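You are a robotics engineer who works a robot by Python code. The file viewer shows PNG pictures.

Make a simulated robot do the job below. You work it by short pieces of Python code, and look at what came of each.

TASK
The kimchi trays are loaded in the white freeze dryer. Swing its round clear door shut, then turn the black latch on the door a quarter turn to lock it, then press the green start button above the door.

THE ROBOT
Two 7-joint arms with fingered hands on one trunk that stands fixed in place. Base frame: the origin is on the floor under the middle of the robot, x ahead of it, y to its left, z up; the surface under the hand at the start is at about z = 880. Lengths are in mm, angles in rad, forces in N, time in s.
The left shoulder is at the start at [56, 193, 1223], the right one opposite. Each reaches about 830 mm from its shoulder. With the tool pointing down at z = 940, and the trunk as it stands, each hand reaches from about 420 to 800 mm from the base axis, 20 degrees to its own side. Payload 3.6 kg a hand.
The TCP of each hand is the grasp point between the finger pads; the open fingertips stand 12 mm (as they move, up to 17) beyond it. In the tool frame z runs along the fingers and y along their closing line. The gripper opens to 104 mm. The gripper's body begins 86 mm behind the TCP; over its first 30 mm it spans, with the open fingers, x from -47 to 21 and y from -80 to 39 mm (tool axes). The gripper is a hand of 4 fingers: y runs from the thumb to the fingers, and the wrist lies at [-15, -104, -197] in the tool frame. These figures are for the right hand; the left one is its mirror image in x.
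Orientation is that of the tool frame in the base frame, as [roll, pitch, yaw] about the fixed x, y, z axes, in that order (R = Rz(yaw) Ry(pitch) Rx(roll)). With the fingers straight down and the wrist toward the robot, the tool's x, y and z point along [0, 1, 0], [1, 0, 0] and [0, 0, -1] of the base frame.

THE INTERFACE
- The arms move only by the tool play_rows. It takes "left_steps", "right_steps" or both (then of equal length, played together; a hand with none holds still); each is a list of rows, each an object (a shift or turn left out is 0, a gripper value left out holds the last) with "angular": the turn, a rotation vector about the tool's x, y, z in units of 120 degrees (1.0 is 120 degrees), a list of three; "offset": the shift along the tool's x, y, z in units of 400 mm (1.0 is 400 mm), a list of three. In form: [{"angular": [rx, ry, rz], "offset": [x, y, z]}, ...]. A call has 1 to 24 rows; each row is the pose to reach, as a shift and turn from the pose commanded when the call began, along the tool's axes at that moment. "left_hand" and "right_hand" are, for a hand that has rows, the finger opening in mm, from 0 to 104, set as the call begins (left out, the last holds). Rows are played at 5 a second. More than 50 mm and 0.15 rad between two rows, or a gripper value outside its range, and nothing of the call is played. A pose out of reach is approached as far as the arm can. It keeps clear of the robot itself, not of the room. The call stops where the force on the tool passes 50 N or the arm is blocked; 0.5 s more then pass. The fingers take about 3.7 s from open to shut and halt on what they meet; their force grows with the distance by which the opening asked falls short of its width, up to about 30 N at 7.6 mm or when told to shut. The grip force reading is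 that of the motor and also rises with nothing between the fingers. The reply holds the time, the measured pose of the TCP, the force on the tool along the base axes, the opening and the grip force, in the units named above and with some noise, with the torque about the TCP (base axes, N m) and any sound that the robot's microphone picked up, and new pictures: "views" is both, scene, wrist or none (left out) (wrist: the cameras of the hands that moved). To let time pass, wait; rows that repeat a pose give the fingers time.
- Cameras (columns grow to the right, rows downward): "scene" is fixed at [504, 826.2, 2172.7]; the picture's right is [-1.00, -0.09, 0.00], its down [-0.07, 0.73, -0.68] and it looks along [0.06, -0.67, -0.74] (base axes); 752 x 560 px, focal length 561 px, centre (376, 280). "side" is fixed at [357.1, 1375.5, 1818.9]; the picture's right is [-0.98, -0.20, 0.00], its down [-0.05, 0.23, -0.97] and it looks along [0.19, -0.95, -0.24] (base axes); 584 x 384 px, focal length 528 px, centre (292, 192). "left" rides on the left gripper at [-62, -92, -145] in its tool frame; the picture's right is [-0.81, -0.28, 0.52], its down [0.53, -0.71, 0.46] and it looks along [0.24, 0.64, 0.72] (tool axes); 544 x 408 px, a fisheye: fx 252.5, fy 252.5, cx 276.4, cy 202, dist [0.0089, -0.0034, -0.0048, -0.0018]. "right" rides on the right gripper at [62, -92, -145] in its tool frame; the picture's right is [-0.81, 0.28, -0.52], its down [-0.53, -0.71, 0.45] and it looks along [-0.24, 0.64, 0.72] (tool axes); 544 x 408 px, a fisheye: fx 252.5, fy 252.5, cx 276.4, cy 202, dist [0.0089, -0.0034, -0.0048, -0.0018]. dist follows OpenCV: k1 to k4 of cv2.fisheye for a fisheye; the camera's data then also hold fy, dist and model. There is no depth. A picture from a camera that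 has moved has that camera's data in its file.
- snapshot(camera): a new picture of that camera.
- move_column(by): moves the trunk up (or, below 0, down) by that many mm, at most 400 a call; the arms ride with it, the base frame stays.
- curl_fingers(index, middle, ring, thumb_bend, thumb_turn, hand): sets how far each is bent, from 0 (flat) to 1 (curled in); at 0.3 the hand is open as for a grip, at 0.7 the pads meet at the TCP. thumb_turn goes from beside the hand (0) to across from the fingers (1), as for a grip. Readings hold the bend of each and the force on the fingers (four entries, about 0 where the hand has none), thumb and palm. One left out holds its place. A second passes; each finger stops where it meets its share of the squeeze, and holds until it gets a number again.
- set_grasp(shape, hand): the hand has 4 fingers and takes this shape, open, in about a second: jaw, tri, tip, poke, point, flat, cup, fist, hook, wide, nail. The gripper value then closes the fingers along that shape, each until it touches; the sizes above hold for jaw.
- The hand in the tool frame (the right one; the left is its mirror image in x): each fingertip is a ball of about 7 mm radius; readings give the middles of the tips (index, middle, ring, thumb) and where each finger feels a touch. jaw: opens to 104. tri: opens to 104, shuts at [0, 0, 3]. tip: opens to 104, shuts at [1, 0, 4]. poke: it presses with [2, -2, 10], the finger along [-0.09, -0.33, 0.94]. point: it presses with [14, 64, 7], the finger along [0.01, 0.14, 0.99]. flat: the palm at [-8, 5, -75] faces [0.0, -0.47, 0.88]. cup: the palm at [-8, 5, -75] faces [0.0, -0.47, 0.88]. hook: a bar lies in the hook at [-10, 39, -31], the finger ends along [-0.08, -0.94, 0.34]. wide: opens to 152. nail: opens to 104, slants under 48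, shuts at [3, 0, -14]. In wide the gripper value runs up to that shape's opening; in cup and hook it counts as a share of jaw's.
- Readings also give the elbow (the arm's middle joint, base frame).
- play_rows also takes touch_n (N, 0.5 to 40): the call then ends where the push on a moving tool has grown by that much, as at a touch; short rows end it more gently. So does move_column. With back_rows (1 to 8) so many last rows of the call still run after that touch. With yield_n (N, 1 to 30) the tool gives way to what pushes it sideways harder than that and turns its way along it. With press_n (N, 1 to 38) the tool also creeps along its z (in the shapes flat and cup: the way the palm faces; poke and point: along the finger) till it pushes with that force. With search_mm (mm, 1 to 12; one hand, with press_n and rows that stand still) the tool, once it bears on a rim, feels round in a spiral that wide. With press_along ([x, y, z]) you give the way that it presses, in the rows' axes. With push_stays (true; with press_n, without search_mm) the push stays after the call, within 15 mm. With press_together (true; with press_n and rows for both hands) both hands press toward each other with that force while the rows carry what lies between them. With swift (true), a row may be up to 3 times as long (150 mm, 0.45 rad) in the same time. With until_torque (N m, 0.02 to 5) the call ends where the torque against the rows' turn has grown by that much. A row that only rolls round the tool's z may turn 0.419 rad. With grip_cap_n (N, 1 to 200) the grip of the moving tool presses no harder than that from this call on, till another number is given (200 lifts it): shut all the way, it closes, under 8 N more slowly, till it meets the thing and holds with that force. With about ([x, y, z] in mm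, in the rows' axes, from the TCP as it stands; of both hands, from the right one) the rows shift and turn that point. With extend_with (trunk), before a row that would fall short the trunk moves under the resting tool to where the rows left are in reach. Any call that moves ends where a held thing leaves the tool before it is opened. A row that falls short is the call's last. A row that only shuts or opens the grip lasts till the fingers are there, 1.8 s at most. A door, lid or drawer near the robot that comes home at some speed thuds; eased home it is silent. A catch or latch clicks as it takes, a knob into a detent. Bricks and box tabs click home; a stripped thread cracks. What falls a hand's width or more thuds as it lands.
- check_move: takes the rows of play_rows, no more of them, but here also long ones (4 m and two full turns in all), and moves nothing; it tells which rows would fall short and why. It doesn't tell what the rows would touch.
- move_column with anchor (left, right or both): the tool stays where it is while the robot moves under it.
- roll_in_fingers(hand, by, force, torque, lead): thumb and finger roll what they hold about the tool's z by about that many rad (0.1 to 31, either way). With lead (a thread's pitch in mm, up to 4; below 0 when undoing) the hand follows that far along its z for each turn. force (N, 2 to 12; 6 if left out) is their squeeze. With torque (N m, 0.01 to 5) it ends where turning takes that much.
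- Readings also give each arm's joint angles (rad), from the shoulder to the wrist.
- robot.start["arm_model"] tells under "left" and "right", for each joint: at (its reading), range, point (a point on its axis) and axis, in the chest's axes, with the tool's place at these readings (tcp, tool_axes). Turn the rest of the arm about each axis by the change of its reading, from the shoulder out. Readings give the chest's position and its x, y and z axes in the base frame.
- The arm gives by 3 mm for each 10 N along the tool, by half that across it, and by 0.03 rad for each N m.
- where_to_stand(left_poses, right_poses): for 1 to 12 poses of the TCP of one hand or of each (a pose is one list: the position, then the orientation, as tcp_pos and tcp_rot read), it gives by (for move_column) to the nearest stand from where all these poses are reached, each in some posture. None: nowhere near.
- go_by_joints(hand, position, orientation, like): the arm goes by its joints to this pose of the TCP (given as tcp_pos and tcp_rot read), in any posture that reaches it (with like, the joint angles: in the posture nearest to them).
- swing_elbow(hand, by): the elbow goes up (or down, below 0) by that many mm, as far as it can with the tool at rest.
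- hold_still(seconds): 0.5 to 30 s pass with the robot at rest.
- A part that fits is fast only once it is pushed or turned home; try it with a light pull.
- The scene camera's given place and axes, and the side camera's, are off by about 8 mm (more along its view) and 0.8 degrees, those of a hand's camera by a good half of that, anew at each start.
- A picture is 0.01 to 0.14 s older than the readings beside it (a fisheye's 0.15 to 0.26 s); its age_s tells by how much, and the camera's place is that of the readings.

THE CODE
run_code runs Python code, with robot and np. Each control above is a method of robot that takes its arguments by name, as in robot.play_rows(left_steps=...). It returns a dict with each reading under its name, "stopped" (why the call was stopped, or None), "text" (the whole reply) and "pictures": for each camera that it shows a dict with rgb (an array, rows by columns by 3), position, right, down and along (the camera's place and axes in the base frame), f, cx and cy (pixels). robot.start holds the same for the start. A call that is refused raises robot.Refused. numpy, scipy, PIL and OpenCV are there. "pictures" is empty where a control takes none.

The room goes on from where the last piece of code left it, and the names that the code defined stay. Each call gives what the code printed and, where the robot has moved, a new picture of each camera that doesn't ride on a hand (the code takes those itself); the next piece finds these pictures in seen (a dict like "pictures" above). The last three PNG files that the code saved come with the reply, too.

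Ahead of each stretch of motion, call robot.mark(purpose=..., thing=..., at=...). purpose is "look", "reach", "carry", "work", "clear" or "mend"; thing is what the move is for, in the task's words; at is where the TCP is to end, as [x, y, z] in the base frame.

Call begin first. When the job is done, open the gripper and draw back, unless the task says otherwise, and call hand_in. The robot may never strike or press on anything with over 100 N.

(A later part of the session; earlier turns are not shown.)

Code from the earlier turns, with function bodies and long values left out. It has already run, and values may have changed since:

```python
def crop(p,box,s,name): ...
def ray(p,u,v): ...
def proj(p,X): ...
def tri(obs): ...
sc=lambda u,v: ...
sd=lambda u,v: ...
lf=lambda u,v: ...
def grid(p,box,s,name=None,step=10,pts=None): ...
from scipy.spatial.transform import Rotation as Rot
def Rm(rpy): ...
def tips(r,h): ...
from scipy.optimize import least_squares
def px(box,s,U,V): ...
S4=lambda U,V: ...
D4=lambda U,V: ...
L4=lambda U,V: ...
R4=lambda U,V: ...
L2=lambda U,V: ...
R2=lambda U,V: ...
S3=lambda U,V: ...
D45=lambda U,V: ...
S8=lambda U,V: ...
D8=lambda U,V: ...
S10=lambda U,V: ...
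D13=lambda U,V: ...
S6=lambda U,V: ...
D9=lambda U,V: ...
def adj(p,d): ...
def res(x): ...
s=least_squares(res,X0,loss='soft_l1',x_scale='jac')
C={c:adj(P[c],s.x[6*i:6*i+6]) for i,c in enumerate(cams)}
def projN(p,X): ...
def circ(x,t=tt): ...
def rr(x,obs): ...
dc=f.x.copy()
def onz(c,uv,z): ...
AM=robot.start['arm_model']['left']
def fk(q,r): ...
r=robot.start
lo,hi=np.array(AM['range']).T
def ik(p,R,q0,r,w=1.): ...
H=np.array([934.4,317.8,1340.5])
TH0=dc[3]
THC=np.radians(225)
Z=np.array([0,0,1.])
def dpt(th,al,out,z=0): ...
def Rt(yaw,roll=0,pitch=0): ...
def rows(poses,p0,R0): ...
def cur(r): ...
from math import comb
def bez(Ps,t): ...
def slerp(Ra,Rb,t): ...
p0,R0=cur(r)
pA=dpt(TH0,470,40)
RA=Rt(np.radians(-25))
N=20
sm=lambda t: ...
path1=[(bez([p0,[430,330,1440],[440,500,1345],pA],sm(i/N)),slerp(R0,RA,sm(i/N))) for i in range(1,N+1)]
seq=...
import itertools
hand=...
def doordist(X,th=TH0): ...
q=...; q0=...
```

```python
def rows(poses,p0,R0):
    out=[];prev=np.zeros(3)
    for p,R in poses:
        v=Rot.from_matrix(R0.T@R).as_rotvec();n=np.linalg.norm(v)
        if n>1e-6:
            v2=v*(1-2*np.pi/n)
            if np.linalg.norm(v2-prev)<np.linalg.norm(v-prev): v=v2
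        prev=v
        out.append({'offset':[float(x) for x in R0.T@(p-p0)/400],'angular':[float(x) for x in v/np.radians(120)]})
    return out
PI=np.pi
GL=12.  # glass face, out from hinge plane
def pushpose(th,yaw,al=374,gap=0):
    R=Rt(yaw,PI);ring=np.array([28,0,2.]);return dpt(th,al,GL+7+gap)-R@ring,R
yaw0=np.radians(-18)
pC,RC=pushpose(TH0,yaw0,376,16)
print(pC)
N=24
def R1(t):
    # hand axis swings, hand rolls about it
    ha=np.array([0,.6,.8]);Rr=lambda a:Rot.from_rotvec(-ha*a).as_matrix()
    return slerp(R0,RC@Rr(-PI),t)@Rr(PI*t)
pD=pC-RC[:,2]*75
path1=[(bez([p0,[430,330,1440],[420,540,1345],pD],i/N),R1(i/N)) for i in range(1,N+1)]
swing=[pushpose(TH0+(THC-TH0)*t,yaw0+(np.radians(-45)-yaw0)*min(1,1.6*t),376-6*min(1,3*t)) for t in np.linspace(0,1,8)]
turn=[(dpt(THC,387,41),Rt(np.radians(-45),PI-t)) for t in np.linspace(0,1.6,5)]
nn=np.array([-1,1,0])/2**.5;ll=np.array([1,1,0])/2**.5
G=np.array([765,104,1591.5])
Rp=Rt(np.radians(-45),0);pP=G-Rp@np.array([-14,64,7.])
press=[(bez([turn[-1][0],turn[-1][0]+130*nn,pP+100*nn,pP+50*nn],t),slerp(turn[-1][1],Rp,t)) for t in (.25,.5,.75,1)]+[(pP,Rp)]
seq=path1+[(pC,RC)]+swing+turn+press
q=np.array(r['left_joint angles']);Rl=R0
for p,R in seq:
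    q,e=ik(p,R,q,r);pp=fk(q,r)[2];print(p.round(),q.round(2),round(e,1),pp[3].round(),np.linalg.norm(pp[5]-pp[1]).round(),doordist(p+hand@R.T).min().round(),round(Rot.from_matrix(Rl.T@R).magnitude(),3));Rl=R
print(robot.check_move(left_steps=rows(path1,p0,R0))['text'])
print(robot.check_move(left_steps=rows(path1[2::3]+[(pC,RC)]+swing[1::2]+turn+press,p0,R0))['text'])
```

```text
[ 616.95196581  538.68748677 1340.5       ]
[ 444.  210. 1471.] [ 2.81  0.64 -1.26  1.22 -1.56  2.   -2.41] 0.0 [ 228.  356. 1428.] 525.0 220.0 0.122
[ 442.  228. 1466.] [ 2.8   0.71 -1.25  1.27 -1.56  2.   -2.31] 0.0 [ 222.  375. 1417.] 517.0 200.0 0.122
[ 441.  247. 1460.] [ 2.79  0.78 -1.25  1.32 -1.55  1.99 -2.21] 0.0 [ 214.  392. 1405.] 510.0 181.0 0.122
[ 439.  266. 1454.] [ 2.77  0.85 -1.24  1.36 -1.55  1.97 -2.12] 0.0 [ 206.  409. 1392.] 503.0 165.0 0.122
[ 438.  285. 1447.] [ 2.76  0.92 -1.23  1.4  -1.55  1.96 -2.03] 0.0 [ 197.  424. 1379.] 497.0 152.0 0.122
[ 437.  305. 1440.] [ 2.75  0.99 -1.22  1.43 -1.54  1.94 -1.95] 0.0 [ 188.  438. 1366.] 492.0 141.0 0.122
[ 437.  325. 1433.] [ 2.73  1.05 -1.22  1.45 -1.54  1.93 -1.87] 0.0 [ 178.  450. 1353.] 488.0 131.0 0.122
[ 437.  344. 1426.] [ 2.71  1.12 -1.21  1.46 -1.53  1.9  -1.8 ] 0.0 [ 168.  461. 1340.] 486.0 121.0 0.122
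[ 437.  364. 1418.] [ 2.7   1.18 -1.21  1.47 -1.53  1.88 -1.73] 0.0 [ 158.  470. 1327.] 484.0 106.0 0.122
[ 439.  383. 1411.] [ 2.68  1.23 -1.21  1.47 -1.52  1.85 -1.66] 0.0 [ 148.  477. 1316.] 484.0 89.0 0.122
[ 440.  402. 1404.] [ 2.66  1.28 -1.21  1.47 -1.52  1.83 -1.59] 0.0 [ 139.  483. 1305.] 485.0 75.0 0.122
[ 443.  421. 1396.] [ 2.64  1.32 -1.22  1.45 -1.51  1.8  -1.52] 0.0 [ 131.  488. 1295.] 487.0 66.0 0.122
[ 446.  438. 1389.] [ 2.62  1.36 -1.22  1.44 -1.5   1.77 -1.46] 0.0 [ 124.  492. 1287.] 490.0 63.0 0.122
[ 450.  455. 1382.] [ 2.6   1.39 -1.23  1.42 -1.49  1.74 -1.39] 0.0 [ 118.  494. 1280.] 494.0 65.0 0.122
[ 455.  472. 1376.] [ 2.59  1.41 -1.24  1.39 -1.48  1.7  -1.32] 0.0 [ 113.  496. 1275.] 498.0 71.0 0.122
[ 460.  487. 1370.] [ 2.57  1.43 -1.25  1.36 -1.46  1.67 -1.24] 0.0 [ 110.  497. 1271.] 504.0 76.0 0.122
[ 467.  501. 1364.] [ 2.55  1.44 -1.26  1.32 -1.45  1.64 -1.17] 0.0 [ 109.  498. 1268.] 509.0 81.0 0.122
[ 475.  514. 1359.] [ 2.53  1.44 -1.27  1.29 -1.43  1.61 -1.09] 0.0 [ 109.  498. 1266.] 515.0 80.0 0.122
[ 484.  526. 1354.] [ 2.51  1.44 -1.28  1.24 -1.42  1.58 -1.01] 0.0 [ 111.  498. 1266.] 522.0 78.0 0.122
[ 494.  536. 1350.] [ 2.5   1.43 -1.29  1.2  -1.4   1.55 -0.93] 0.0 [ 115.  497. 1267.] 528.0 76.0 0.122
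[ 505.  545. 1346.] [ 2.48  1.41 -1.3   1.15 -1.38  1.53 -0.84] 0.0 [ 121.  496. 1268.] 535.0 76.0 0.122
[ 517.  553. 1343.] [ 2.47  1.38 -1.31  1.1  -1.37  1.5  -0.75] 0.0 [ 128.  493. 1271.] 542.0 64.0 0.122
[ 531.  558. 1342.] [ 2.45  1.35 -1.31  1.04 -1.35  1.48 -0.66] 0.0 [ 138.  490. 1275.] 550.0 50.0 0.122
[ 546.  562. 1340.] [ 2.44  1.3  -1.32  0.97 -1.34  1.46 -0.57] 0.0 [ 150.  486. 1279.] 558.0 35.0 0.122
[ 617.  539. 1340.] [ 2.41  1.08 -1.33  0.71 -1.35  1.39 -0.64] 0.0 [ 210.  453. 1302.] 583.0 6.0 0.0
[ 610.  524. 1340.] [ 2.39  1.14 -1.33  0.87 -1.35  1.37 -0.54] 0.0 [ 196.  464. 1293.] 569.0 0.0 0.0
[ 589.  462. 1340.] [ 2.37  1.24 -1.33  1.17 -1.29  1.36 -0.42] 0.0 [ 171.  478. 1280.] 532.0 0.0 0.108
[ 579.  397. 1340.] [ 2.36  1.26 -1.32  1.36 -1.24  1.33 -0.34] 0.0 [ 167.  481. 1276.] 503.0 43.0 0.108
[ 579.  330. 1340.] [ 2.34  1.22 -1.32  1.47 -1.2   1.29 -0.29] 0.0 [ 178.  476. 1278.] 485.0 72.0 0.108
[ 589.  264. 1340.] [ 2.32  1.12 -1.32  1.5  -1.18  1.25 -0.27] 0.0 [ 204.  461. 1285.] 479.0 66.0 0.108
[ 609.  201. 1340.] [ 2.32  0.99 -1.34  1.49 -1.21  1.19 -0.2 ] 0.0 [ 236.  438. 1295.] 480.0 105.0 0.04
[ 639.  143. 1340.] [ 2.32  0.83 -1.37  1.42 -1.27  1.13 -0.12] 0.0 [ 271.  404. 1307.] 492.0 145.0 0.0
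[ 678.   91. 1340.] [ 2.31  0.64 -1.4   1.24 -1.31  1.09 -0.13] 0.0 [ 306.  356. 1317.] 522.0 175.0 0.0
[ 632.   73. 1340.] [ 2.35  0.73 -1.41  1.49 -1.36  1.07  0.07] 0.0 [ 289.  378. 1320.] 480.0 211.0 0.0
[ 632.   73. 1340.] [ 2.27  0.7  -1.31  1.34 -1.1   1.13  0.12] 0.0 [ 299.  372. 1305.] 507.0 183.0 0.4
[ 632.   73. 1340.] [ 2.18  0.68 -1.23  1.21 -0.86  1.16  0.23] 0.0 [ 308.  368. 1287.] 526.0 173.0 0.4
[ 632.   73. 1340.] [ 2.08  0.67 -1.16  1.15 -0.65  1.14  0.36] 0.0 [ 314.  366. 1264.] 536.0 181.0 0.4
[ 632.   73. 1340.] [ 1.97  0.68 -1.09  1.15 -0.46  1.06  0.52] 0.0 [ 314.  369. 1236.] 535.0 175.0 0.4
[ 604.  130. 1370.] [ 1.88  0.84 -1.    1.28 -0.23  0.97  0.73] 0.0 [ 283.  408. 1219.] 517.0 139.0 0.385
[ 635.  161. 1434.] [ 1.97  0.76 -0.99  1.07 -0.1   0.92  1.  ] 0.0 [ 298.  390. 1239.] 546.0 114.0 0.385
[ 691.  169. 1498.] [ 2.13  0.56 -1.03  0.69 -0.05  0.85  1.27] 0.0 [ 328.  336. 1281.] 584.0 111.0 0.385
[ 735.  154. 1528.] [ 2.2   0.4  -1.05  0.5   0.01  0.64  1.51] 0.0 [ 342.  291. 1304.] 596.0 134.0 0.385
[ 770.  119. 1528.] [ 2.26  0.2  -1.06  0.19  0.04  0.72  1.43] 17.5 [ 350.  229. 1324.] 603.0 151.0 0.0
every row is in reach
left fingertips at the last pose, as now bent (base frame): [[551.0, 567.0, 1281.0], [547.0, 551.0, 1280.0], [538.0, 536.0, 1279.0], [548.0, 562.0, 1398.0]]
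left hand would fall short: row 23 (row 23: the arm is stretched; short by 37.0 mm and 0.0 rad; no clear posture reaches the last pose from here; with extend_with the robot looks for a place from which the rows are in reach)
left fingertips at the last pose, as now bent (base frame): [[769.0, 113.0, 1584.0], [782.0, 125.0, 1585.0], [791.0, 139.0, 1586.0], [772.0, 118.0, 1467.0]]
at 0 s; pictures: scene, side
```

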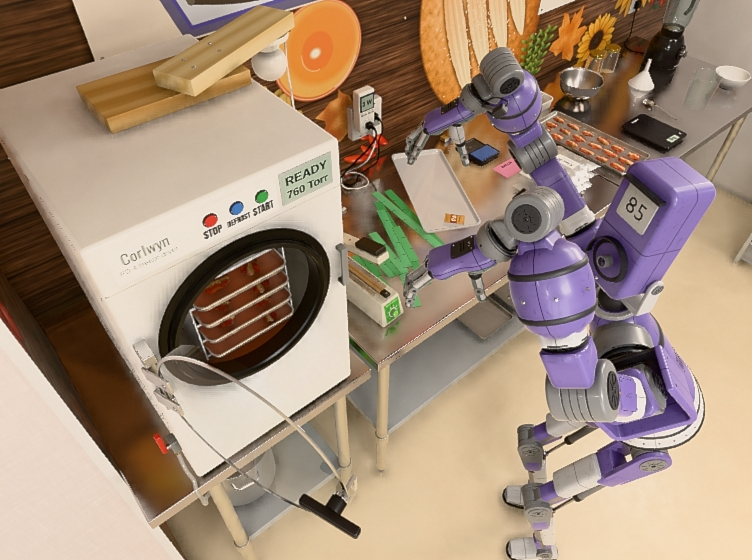

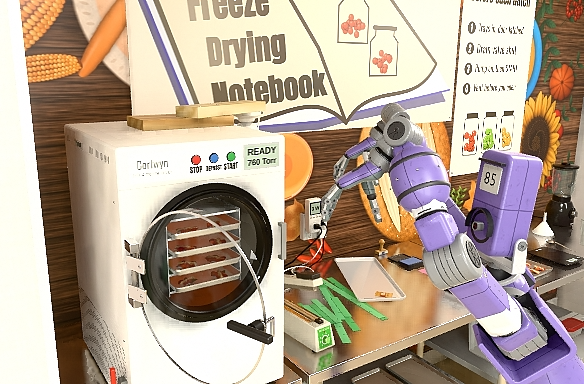

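```python
robot.mark(purpose='reach',thing='round clear door',at=[float(x) for x in pC])
r=robot.play_rows(left_steps=rows(path1,p0,R0),left_hand=70,views='wrist')
print(r['text'])
dL=s.x[12:18].copy()
def lcam(p,r):
    Rn=cur(r)[1]@R0.T
    return adj(p,np.r_[Rn@dL[:3],Rn@dL[3:]])
L1=lcam(robot.snapshot(camera='left')['pictures']['left'],r);r1=r
def doorpts(th):
    X=[dpt(th,209.7+188.6*np.cos(t),10,1+188.6*np.sin(t)) for t in np.linspace(0,6.28,90)]
    X+=[dpt(th,a_,o_,z_) for a_ in(337,437) for o_ in(34,48) for z_ in(-7,7)]
    return X
grid(L1,(0,0,544,408),2,'a.png',step=50,pts=doorpts(TH0)+list(tips(r,'left')))
```

```text
clock: 5.5
left_tcp_pos: [546.8, 562.9, 1339.2]
left_tcp_rot: [-1.57, 0.0, -1.886]
left_ft_force: [-0.2, 0.3, 0.0]
left_torque: [0.01, 0.04, 0.02]
left_finger_gap: 71.3
left_grasp_force: 0.1
left_shape: jaw
left_bend: [0.43, 0.43, 0.43, 0.42, 0.99]
left_finger forces: [0.1, 0.1, 0.0, 0.0, 0.0, 0.0]
left_fingertips: [[-6.4, 41.7, 3.5], [10.7, 42.6, 4.1], [26.1, 43.1, 0.4], [-0.7, -42.5, 2.8]]
left_joint angles: [2.424, 1.3, -1.295, 0.969, -1.342, 1.466, -0.576]
left_elbow: [150.0, 488.7, 1279.4]
right_tcp_pos: [467.2, -192.8, 1475.8]
right_tcp_rot: [-3.141, -0.001, 1.57]
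right_ft_force: [-0.5, 0.1, 1.8]
right_torque: [-0.03, -0.01, 0.05]
right_finger_gap: 103.6
right_grasp_force: 0.1
right_shape: jaw
right_bend: [0.3, 0.3, 0.3, 0.3, 0.97]
right_finger forces: [0.0, 0.0, 0.1, 0.0, 0.1, 0.0]
right_fingertips: [[5.8, 57.9, 3.0], [-11.2, 58.1, 4.2], [-27.7, 58.6, 0.4], [-0.6, -59.3, 2.1]]
right_joint angles: [2.775, 0.522, -1.225, 1.084, 1.494, -2.011, 0.571]
right_elbow: [246.5, -323.8, 1436.9]
left joints allow a turn about the tool's z of: [1.745, -0.524]
trunk travel left (down, up): [-452.0, 84.0]
chest position: [37.3, -0.2, 1230.7]
chest axes: [[0.9207, 0.0, -0.3903], [0.0, 1.0, 0.0], [0.3903, 0.0, 0.9207]]
at 5 s; pictures: scene, side, a.png
```

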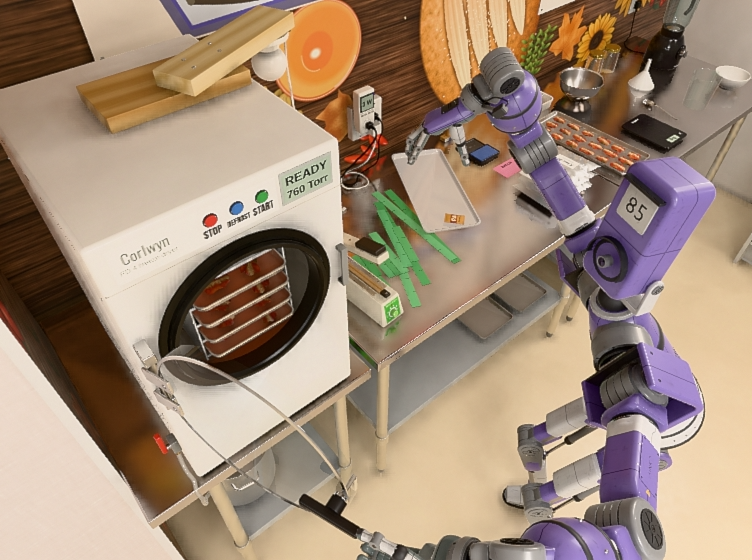

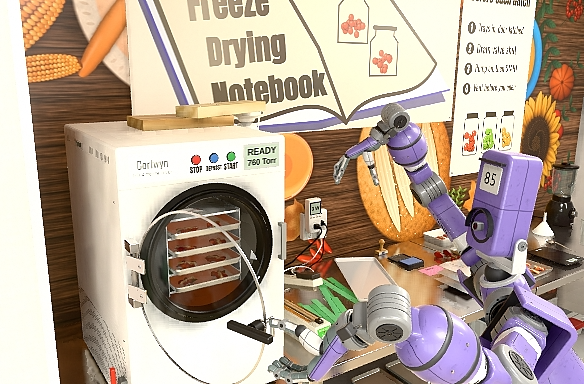

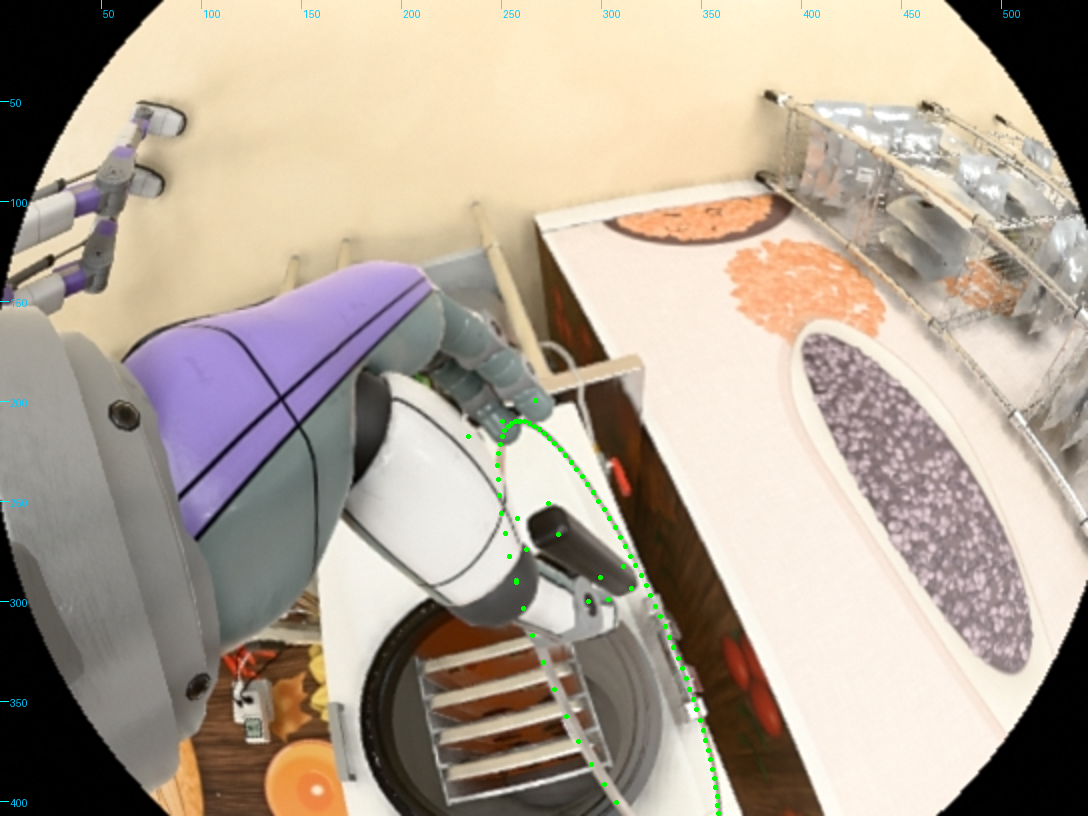

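```python
def pushpose(th,yaw,al=376,gap=0):
    R=Rt(yaw,PI);return dpt(th,al,GL+7+gap,-3)-R@np.array([26,0,1.]),R
def yawof(th):
    t=np.clip((th-TH0)/np.radians(55),0,1);return yaw0+(np.radians(-45)-yaw0)*(0.3*t+0.7*(3*t*t-2*t**3))
def show(r,keys=('left_tcp_pos','left_tcp_rot','left_ft_force','left_torque','left_finger_gap','left_grasp_force','left_finger forces','left_fingertips','left_joint angles')):
    print('\n'.join(l for l in r['text'].split('\n') if not l.startswith(('right_','chest','trunk'))))
pc,Rc=path1[-1]
pE=pushpose(TH0,yaw0,376,8)[0]
path2=[(bez([pc,pc+Rc[:,2]*45,pushpose(TH0,yaw0,376,18)[0],pE],i/6),Rc) for i in range(1,7)]
for d in [0,1.4,3,5,7.5,10.5,13.5,16.5,19,21,22]:
    th=TH0+np.radians(d);path2.append(pushpose(th,yawof(th)))
print(robot.check_move(left_steps=rows(path2,pc,Rc))['text'])
robot.mark(purpose='work',thing='round clear door',at=[float(x) for x in pushpose(THC,np.radians(-45))[0]])
r=robot.play_rows(left_steps=rows(path2,pc,Rc));show(r)
L2_=lcam(robot.snapshot(camera='left')['pictures']['left'],r);r2=r
grid(L2_,(0,0,544,408),2,'a.png',step=50,pts=doorpts(th)+list(tips(r,'left')))
def fixed(c):
    p=dict(C[c]);p['rgb']=robot.snapshot(camera=c)['pictures'][c]['rgb'];return p
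S2=fixed('scene');D2=fixed('side')
grid(S2,(100,250,500,560),2.6,'b.png',step=50,pts=doorpts(th)+list(tips(r,'left')))
```

```text
every row is in reach
left fingertips at the last pose, as now bent (base frame): [[579.0, 388.0, 1294.0], [571.0, 373.0, 1294.0], [560.0, 360.0, 1293.0], [575.0, 383.0, 1379.0]]
clock: 9.2
left_tcp_pos: [573.0, 384.3, 1336.1]
left_tcp_rot: [-1.573, 0.0, -2.054]
left_ft_force: [0.0, 0.1, 0.6]
left_torque: [0.01, -0.01, 0.02]
left_finger_gap: 71.3
left_grasp_force: 0.2
left_shape: jaw
left_bend: [0.43, 0.43, 0.43, 0.42, 0.99]
left_finger forces: [0.1, 0.0, 0.0, 0.0, 0.0, 0.0]
left_fingertips: [[-6.4, 41.7, 3.5], [10.7, 42.6, 4.1], [26.6, 42.6, -0.2], [-0.7, -42.5, 2.8]]
left_joint angles: [2.334, 1.295, -1.297, 1.482, -1.297, 1.299, -0.222]
left_elbow: [156.0, 484.4, 1271.4]
left joints allow a turn about the tool's z of: [1.571, -4.189]
at 9 s; pictures: scene, side, a.png, b.png
```

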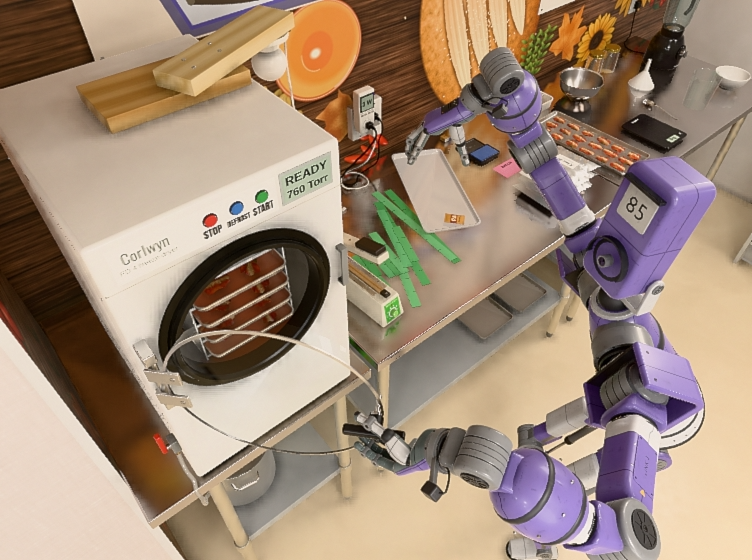

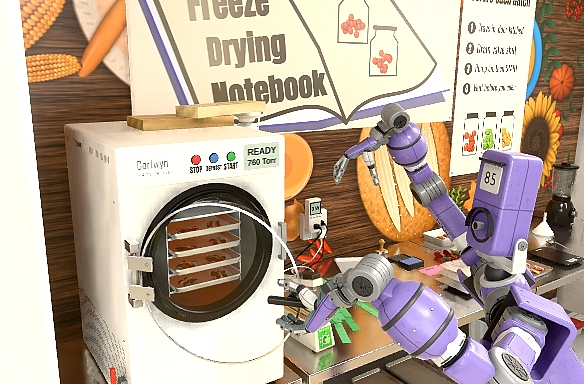

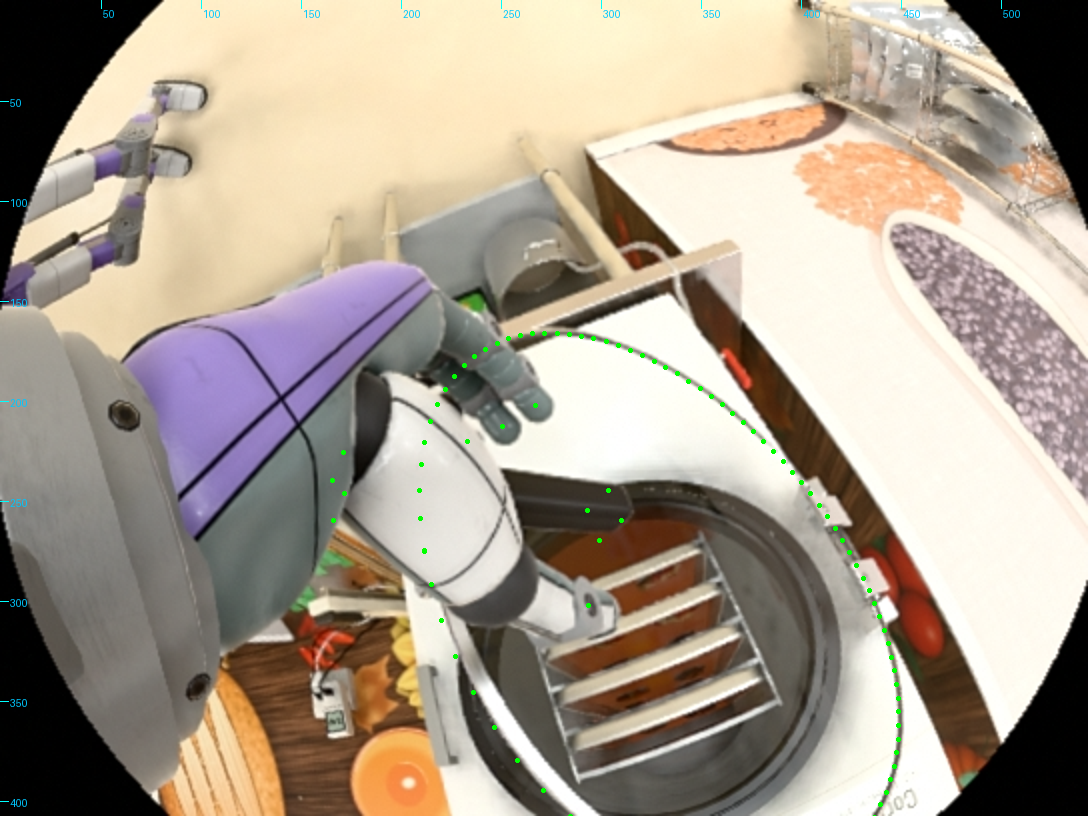

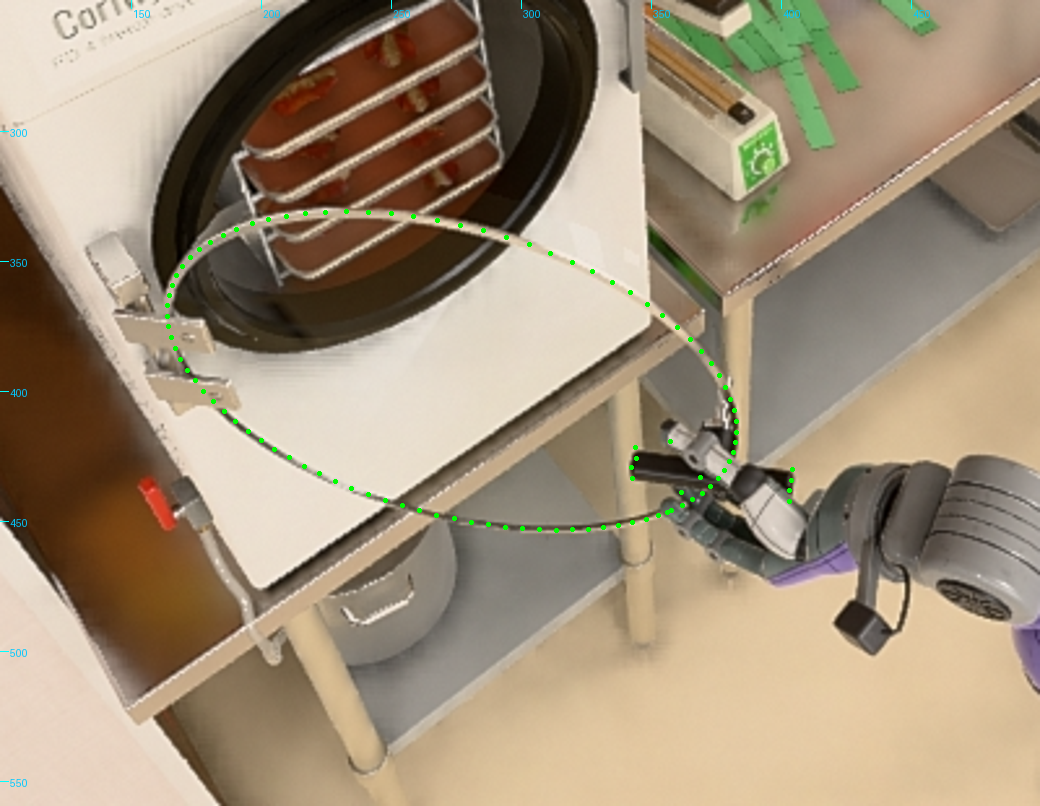

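```python
FT=np.array(r['left_fingertips'])
def push2(th):
    R=Rt(yawof(th),PI);d=np.degrees(th-TH0)
    al=376+10*np.clip((d-52)/16,0,1)
    p=dpt(th,al,GL+7,-3)-R@np.array([26,0,1.]);o=np.array([np.sin(th),-np.cos(th),0])
    m=((p+FT@R.T-H)@o).min();return p+o*(GL+7-m),R
pc,Rc=path2[-1]
n=18;ds=[22+(67.5-22)*(0.35*t+0.65*(3*t*t-2*t**3)) for t in np.arange(1,n+1)/n]
path3=[push2(TH0+np.radians(d)) for d in ds]
print(robot.check_move(left_steps=rows(path3,pc,Rc))['text'])
r=robot.play_rows(left_steps=rows(path3,pc,Rc));show(r)
if r['stopped'] is None and np.linalg.norm(r['left_ft_force'])<5:
    pc,Rc=path3[-1]
    path4=[push2(TH0+np.radians(d)) for d in np.arange(68.1,72.4,.5)]
    r=robot.play_rows(left_steps=rows(path4,pc,Rc),touch_n=6);show(r)
L3=lcam(robot.snapshot(camera='left')['pictures']['left'],r);r3=r
grid(L3,(0,0,544,408),2,'a.png',step=50,pts=doorpts(THC)+list(tips(r,'left')))
S3_=fixed('scene');D3=fixed('side')
grid(S3_,(120,180,440,420),3.4,'b.png',step=50,pts=doorpts(THC)+list(tips(r,'left')))
grid(D3,(110,150,350,340),4.4,'c.png',step=50,pts=doorpts(THC)+list(tips(r,'left')))
print([(((X-H)@-ll).round(1),((X-H)@nn).round(1),(X-H)[2].round(1)) for X in tips(r,'left')])
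```

```text
every row is in reach
left fingertips at the last pose, as now bent (base frame): [[659.0, 97.0, 1294.0], [647.0, 85.0, 1294.0], [633.0, 77.0, 1294.0], [654.0, 94.0, 1379.0]]
clock: 13.3
left_tcp_pos: [653.1, 96.2, 1336.3]
left_tcp_rot: [-1.573, 0.0, -2.353]
left_ft_force: [0.3, 0.1, 0.2]
left_torque: [0.0, 0.0, 0.04]
left_finger_gap: 71.4
left_grasp_force: 0.0
left_shape: jaw
left_bend: [0.43, 0.43, 0.43, 0.42, 0.99]
left_finger forces: [0.0, 0.0, 0.0, 0.0, 0.0, 0.0]
left_fingertips: [[-6.4, 41.7, 3.5], [10.7, 42.6, 4.1], [26.6, 42.6, -0.2], [-0.7, -42.5, 2.8]]
left_joint angles: [2.311, 0.721, -1.381, 1.396, -1.339, 1.094, -0.04]
left_elbow: [296.4, 377.6, 1312.0]
left joints allow a turn about the tool's z of: [1.571, -5.934]
clock: 15.4
left_tcp_pos: [664.0, 81.5, 1336.8]
left_tcp_rot: [-1.574, -0.001, -2.351]
left_ft_force: [-2.7, 2.1, -0.5]
left_torque: [0.08, 0.04, -0.02]
left_finger_gap: 71.4
left_grasp_force: 0.1
left_shape: jaw
left_bend: [0.43, 0.43, 0.43, 0.42, 0.99]
left_finger forces: [0.0, 2.4, 0.0, 0.0, 0.9, 0.0]
left_fingertips: [[-6.4, 41.7, 3.5], [10.7, 42.6, 4.1], [26.6, 42.6, -0.2], [-0.7, -42.5, 2.8]]
left_touch: [-, [9.0, 42.7, 12.3], -, [-4.0, -49.1, 11.4]]
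left_joint angles: [2.307, 0.663, -1.382, 1.333, -1.347, 1.093, -0.047]
left_elbow: [306.8, 358.3, 1314.4]
left joints allow a turn about the tool's z of: [1.571, -6.109]
stopped in row 8 (left hand): the force on the tool changed by as much as was asked; the commanded pose now lies on the row's line, as far along as the tool got
[(np.float64(351.9), np.float64(20.8), np.float64(-45.4)), (np.float64(369.0), np.float64(20.1), np.float64(-46.3)), (np.float64(384.9), np.float64(24.3), np.float64(-46.3)), (np.float64(357.5), np.float64(21.2), np.float64(38.8))]
at 15 s; pictures: scene, side, a.png, b.png, c.png
```

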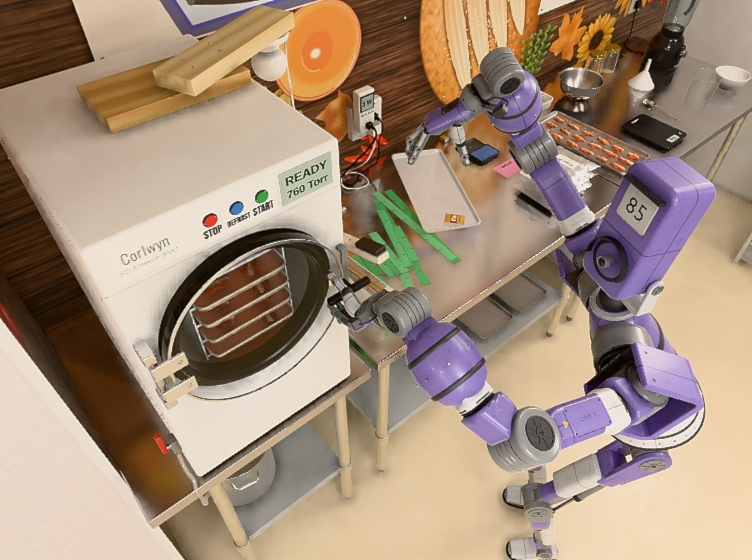

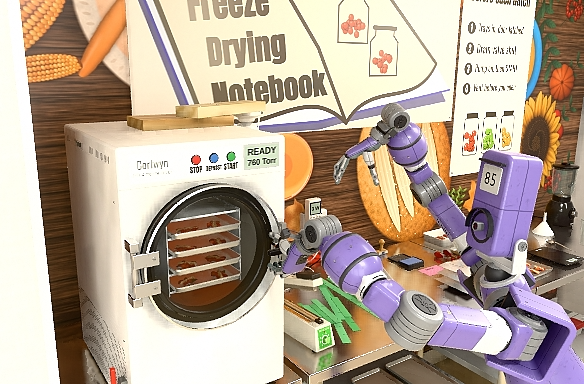

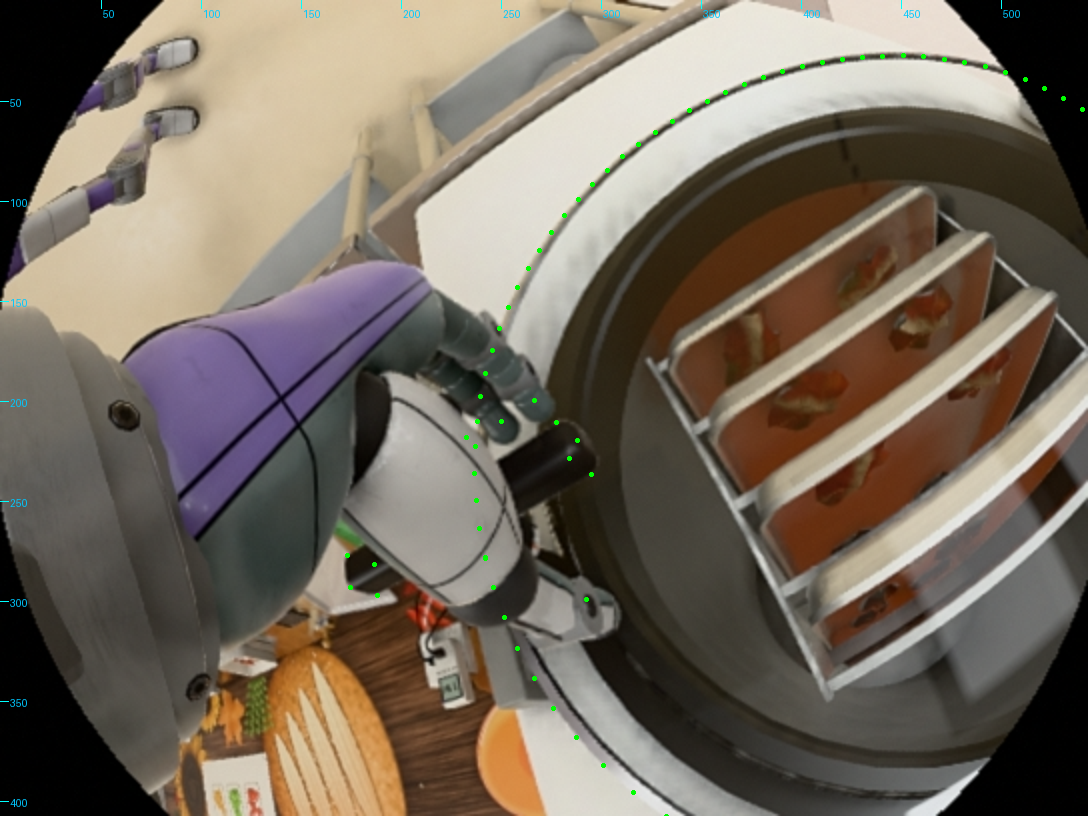

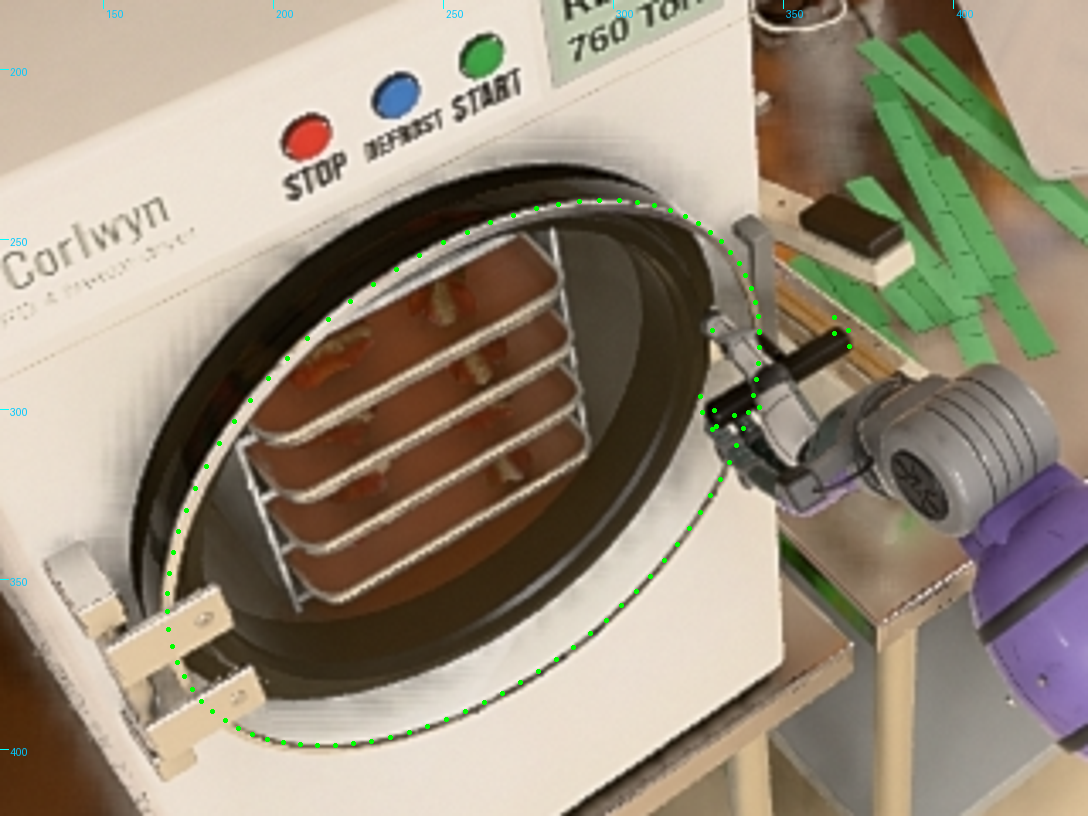

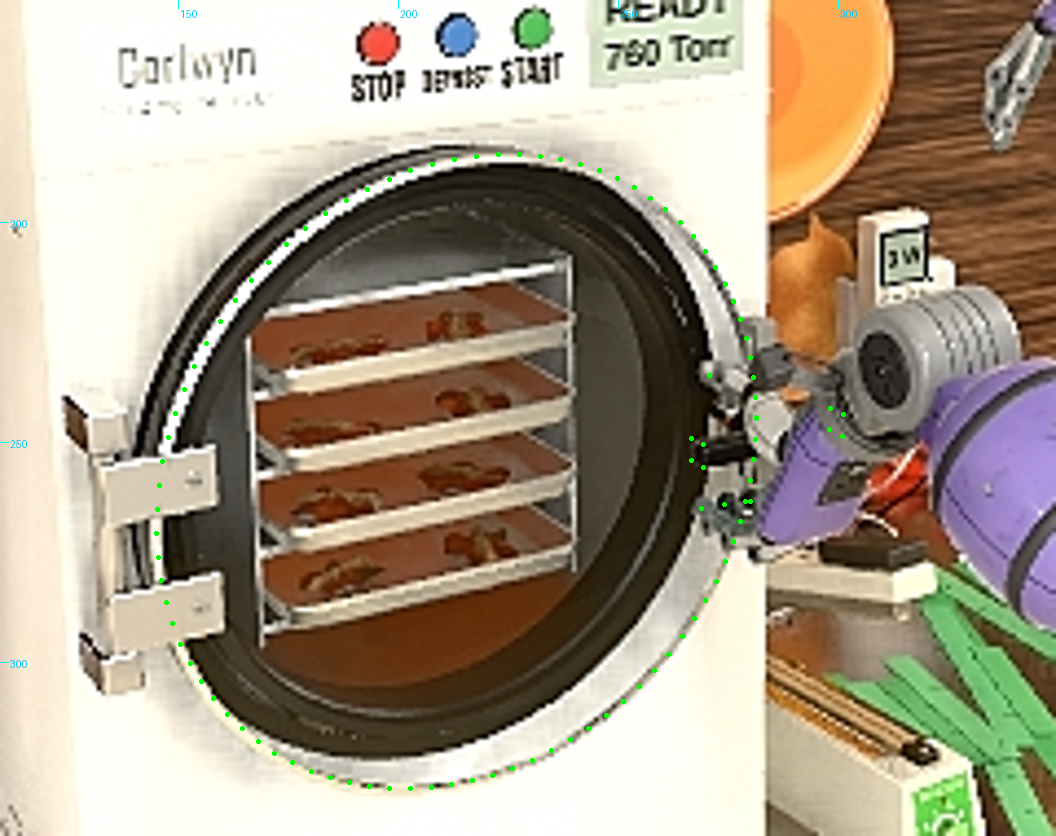

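```python
pc=cur(r)[0]-nn*1.0;pc[2]=1337.5;Rc=Rt(np.radians(-45),PI)
pG=dpt(THC,363,42.5,0)
robot.mark(purpose='reach',thing='black latch',at=[float(x) for x in pG])
path5=[(pc+(pG-pc)*t,Rc) for t in (.2,.55,.85,1)]+[(pG,Rc)]*7
r=robot.play_rows(left_steps=rows(path5,pc,Rc),left_hand=0);show(r)
def dco(X): return [round(float((X-H)@-ll),1),round(float((X-H)@nn),1),round(float((X-H)[2]),1)]
print(dco(cur(r)[0]),[dco(X) for X in tips(r,'left')])
L4_=lcam(robot.snapshot(camera='left')['pictures']['left'],r);r4=r
grid(L4_,(120,120,400,380),4,'a.png',step=50,pts=doorpts(THC)+list(tips(r,'left')))
grid(fixed('scene'),(290,230,420,350),8,'b.png',step=50,pts=doorpts(THC)+list(tips(r,'left')))
grid(fixed('side'),(240,200,340,300),9,'c.png',step=50)
```

```text
clock: 18.1
left_tcp_pos: [646.1, 92.3, 1339.6]
left_tcp_rot: [-1.574, 0.0, -2.358]
left_ft_force: [-0.1, 1.6, 0.7]
left_mean force: [0.01, 0.12, -0.4]
left_torque: [0.01, 0.01, -0.03]
left_finger_gap: 14.3
left_grasp_force: 27.0
left_shape: jaw
left_bend: [0.65, 0.62, 0.64, 0.64, 1.0]
left_finger forces: [1.9, 0.7, 0.9, 0.0, 1.4, 0.0]
left_fingertips: [[-5.8, 12.9, 4.0], [11.2, 16.9, 4.0], [28.1, 15.0, 0.2], [0.0, -15.4, 2.9]]
left_touch: [[-6.0, 7.0, 4.4], [13.3, 11.0, 5.3], [26.4, 11.0, 4.5], [0.4, -9.0, 2.8]]
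left_joint angles: [2.316, 0.724, -1.374, 1.421, -1.347, 1.101, -0.012]
left_elbow: [291.2, 378.0, 1310.9]
left joints allow a turn about the tool's z of: [1.571, -5.934]
[363.3, 44.4, -0.9] [[357.5, 40.4, -13.8], [374.5, 40.5, -17.8], [391.4, 44.3, -15.9], [363.3, 41.5, 14.5]]
at 18 s; pictures: scene, side, a.png, b.png, c.png
```

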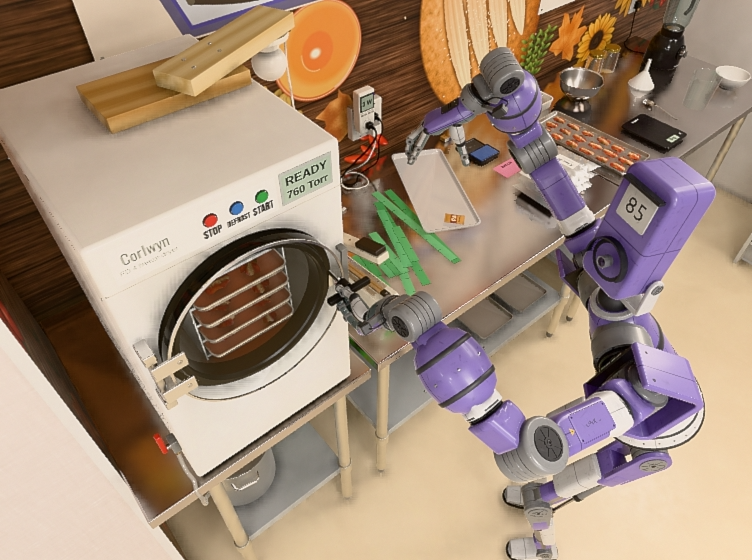

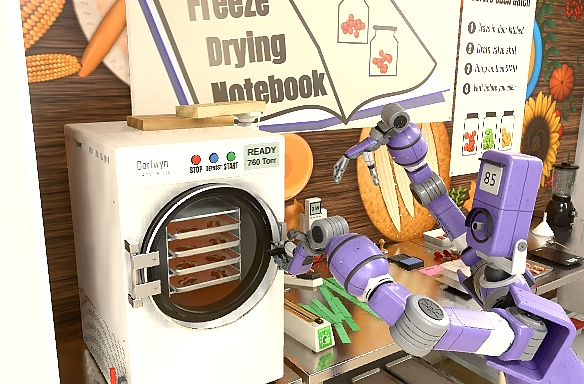

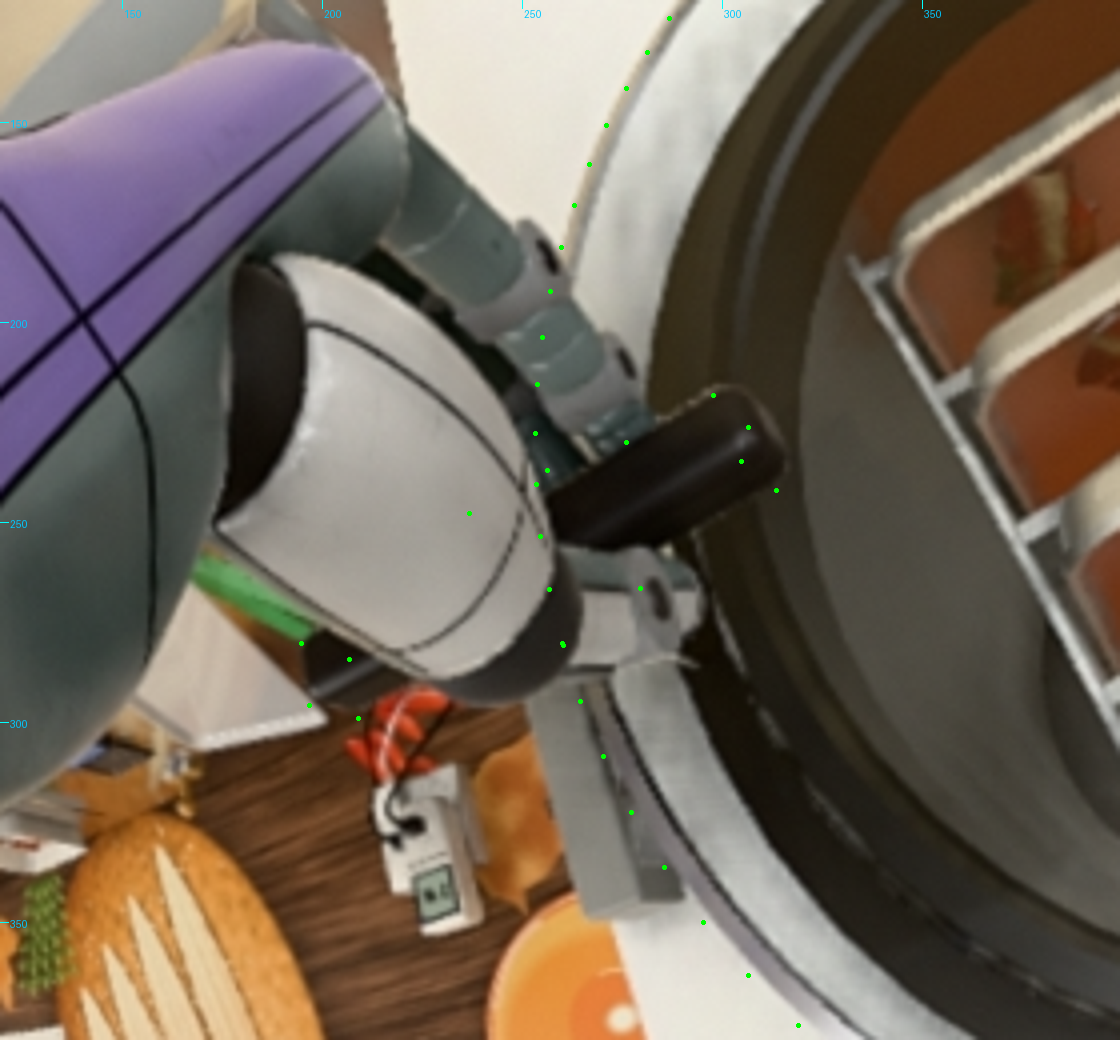

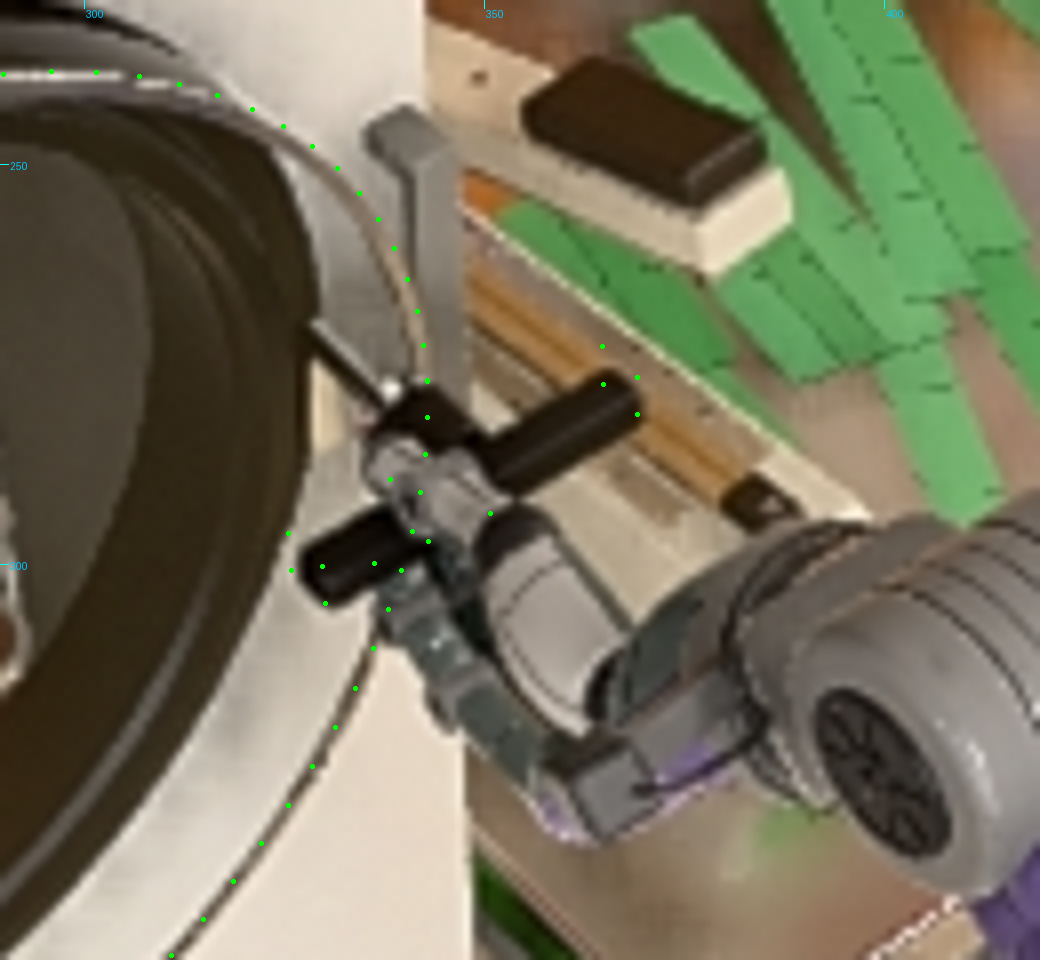

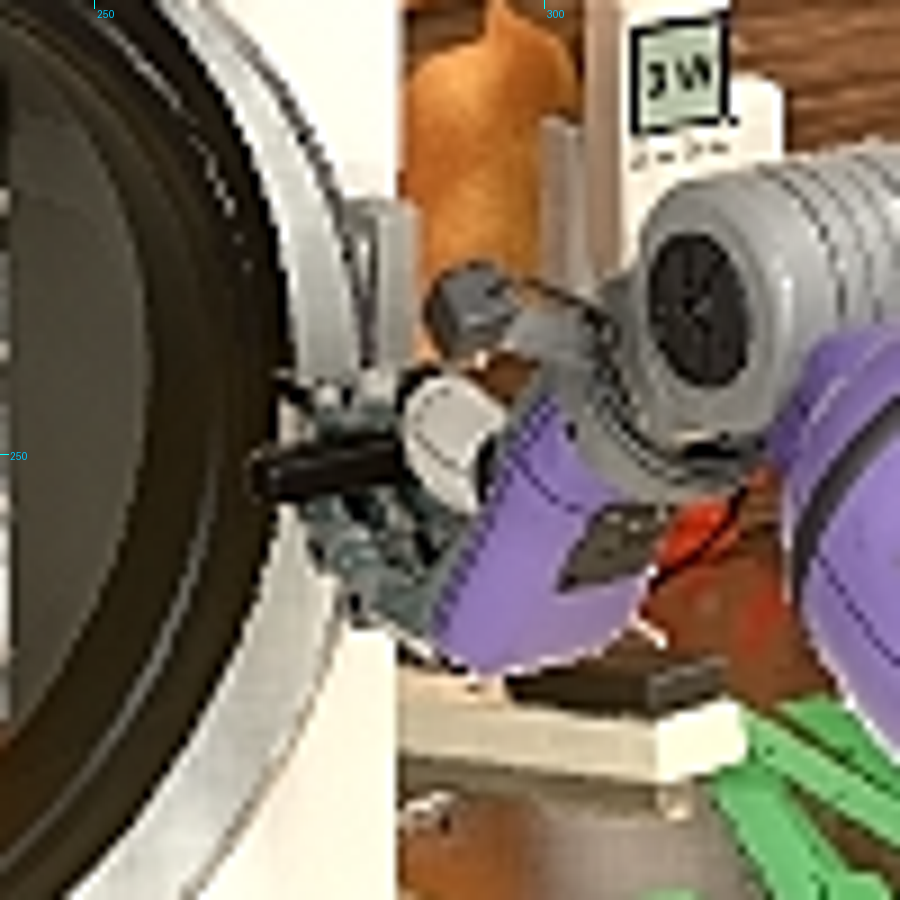

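```python
ax=np.array([23.,-0.5,0])
pEnd=pG+Rc@(ax-Rot.from_rotvec([0,0,-PI/2]).apply(ax))
robot.mark(purpose='work',thing='black latch',at=[float(x) for x in pEnd])
angs=[0.01,0.04,0.1,0.19,0.3,0.42,0.54,0.66,0.78,0.9,1.02,1.13,1.23,1.32,1.4,1.46,1.51,1.55,1.58]
st=[{'angular':[0,0,-a/np.radians(120)]} for a in angs]
r=robot.play_rows(left_steps=st,about=[float(x) for x in ax],press_n=6,until_torque=0.9);show(r)
print(dco(cur(r)[0]),[dco(X) for X in tips(r,'left')],Rot.from_matrix(Rc.T@cur(r)[1]).as_rotvec())
L5=lcam(robot.snapshot(camera='left')['pictures']['left'],r);r5=r
grid(L5,(0,0,544,408),2,'a.png',step=50)
grid(fixed('scene'),(290,230,420,350),8,'b.png',step=50)
grid(fixed('side'),(240,200,340,300),9,'c.png',step=50)
```

```text
clock: 22.2
left_tcp_pos: [630.8, 77.1, 1319.1]
left_tcp_rot: [0.887, -1.568, 1.471]
left_ft_force: [-1.7, 6.2, 2.2]
left_torque: [0.04, -0.18, -0.07]
left_finger_gap: 9.2
left_grasp_force: 30.2
left_shape: jaw
left_bend: [0.68, 0.66, 0.67, 0.65, 1.0]
left_finger forces: [16.1, 8.5, 4.8, 0.0, 31.1, 0.0]
left_fingertips: [[-4.8, 10.2, 3.9], [11.1, 12.7, 3.8], [28.4, 11.7, -0.7], [-0.1, -13.6, 3.0]]
left_touch: [[-4.9, 5.6, 3.7], [12.9, 9.1, 4.7], [25.0, 9.9, 6.6], [-0.5, -10.0, 3.4]]
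left_joint angles: [1.911, 0.696, -1.052, 1.19, -0.49, 1.056, 0.49]
left_elbow: [314.5, 372.8, 1221.3]
left joints allow a turn about the tool's z of: [2.967, -4.189]
[384.9, 44.5, -21.4] [[395.1, 40.6, -26.2], [397.5, 40.7, -10.3], [396.5, 45.2, 7.0], [371.3, 41.5, -21.5]] [ 2.80785763e-03 -2.90680367e-05 -1.57296148e+00]
at 22 s; pictures: scene, side, a.png, b.png, c.png
```

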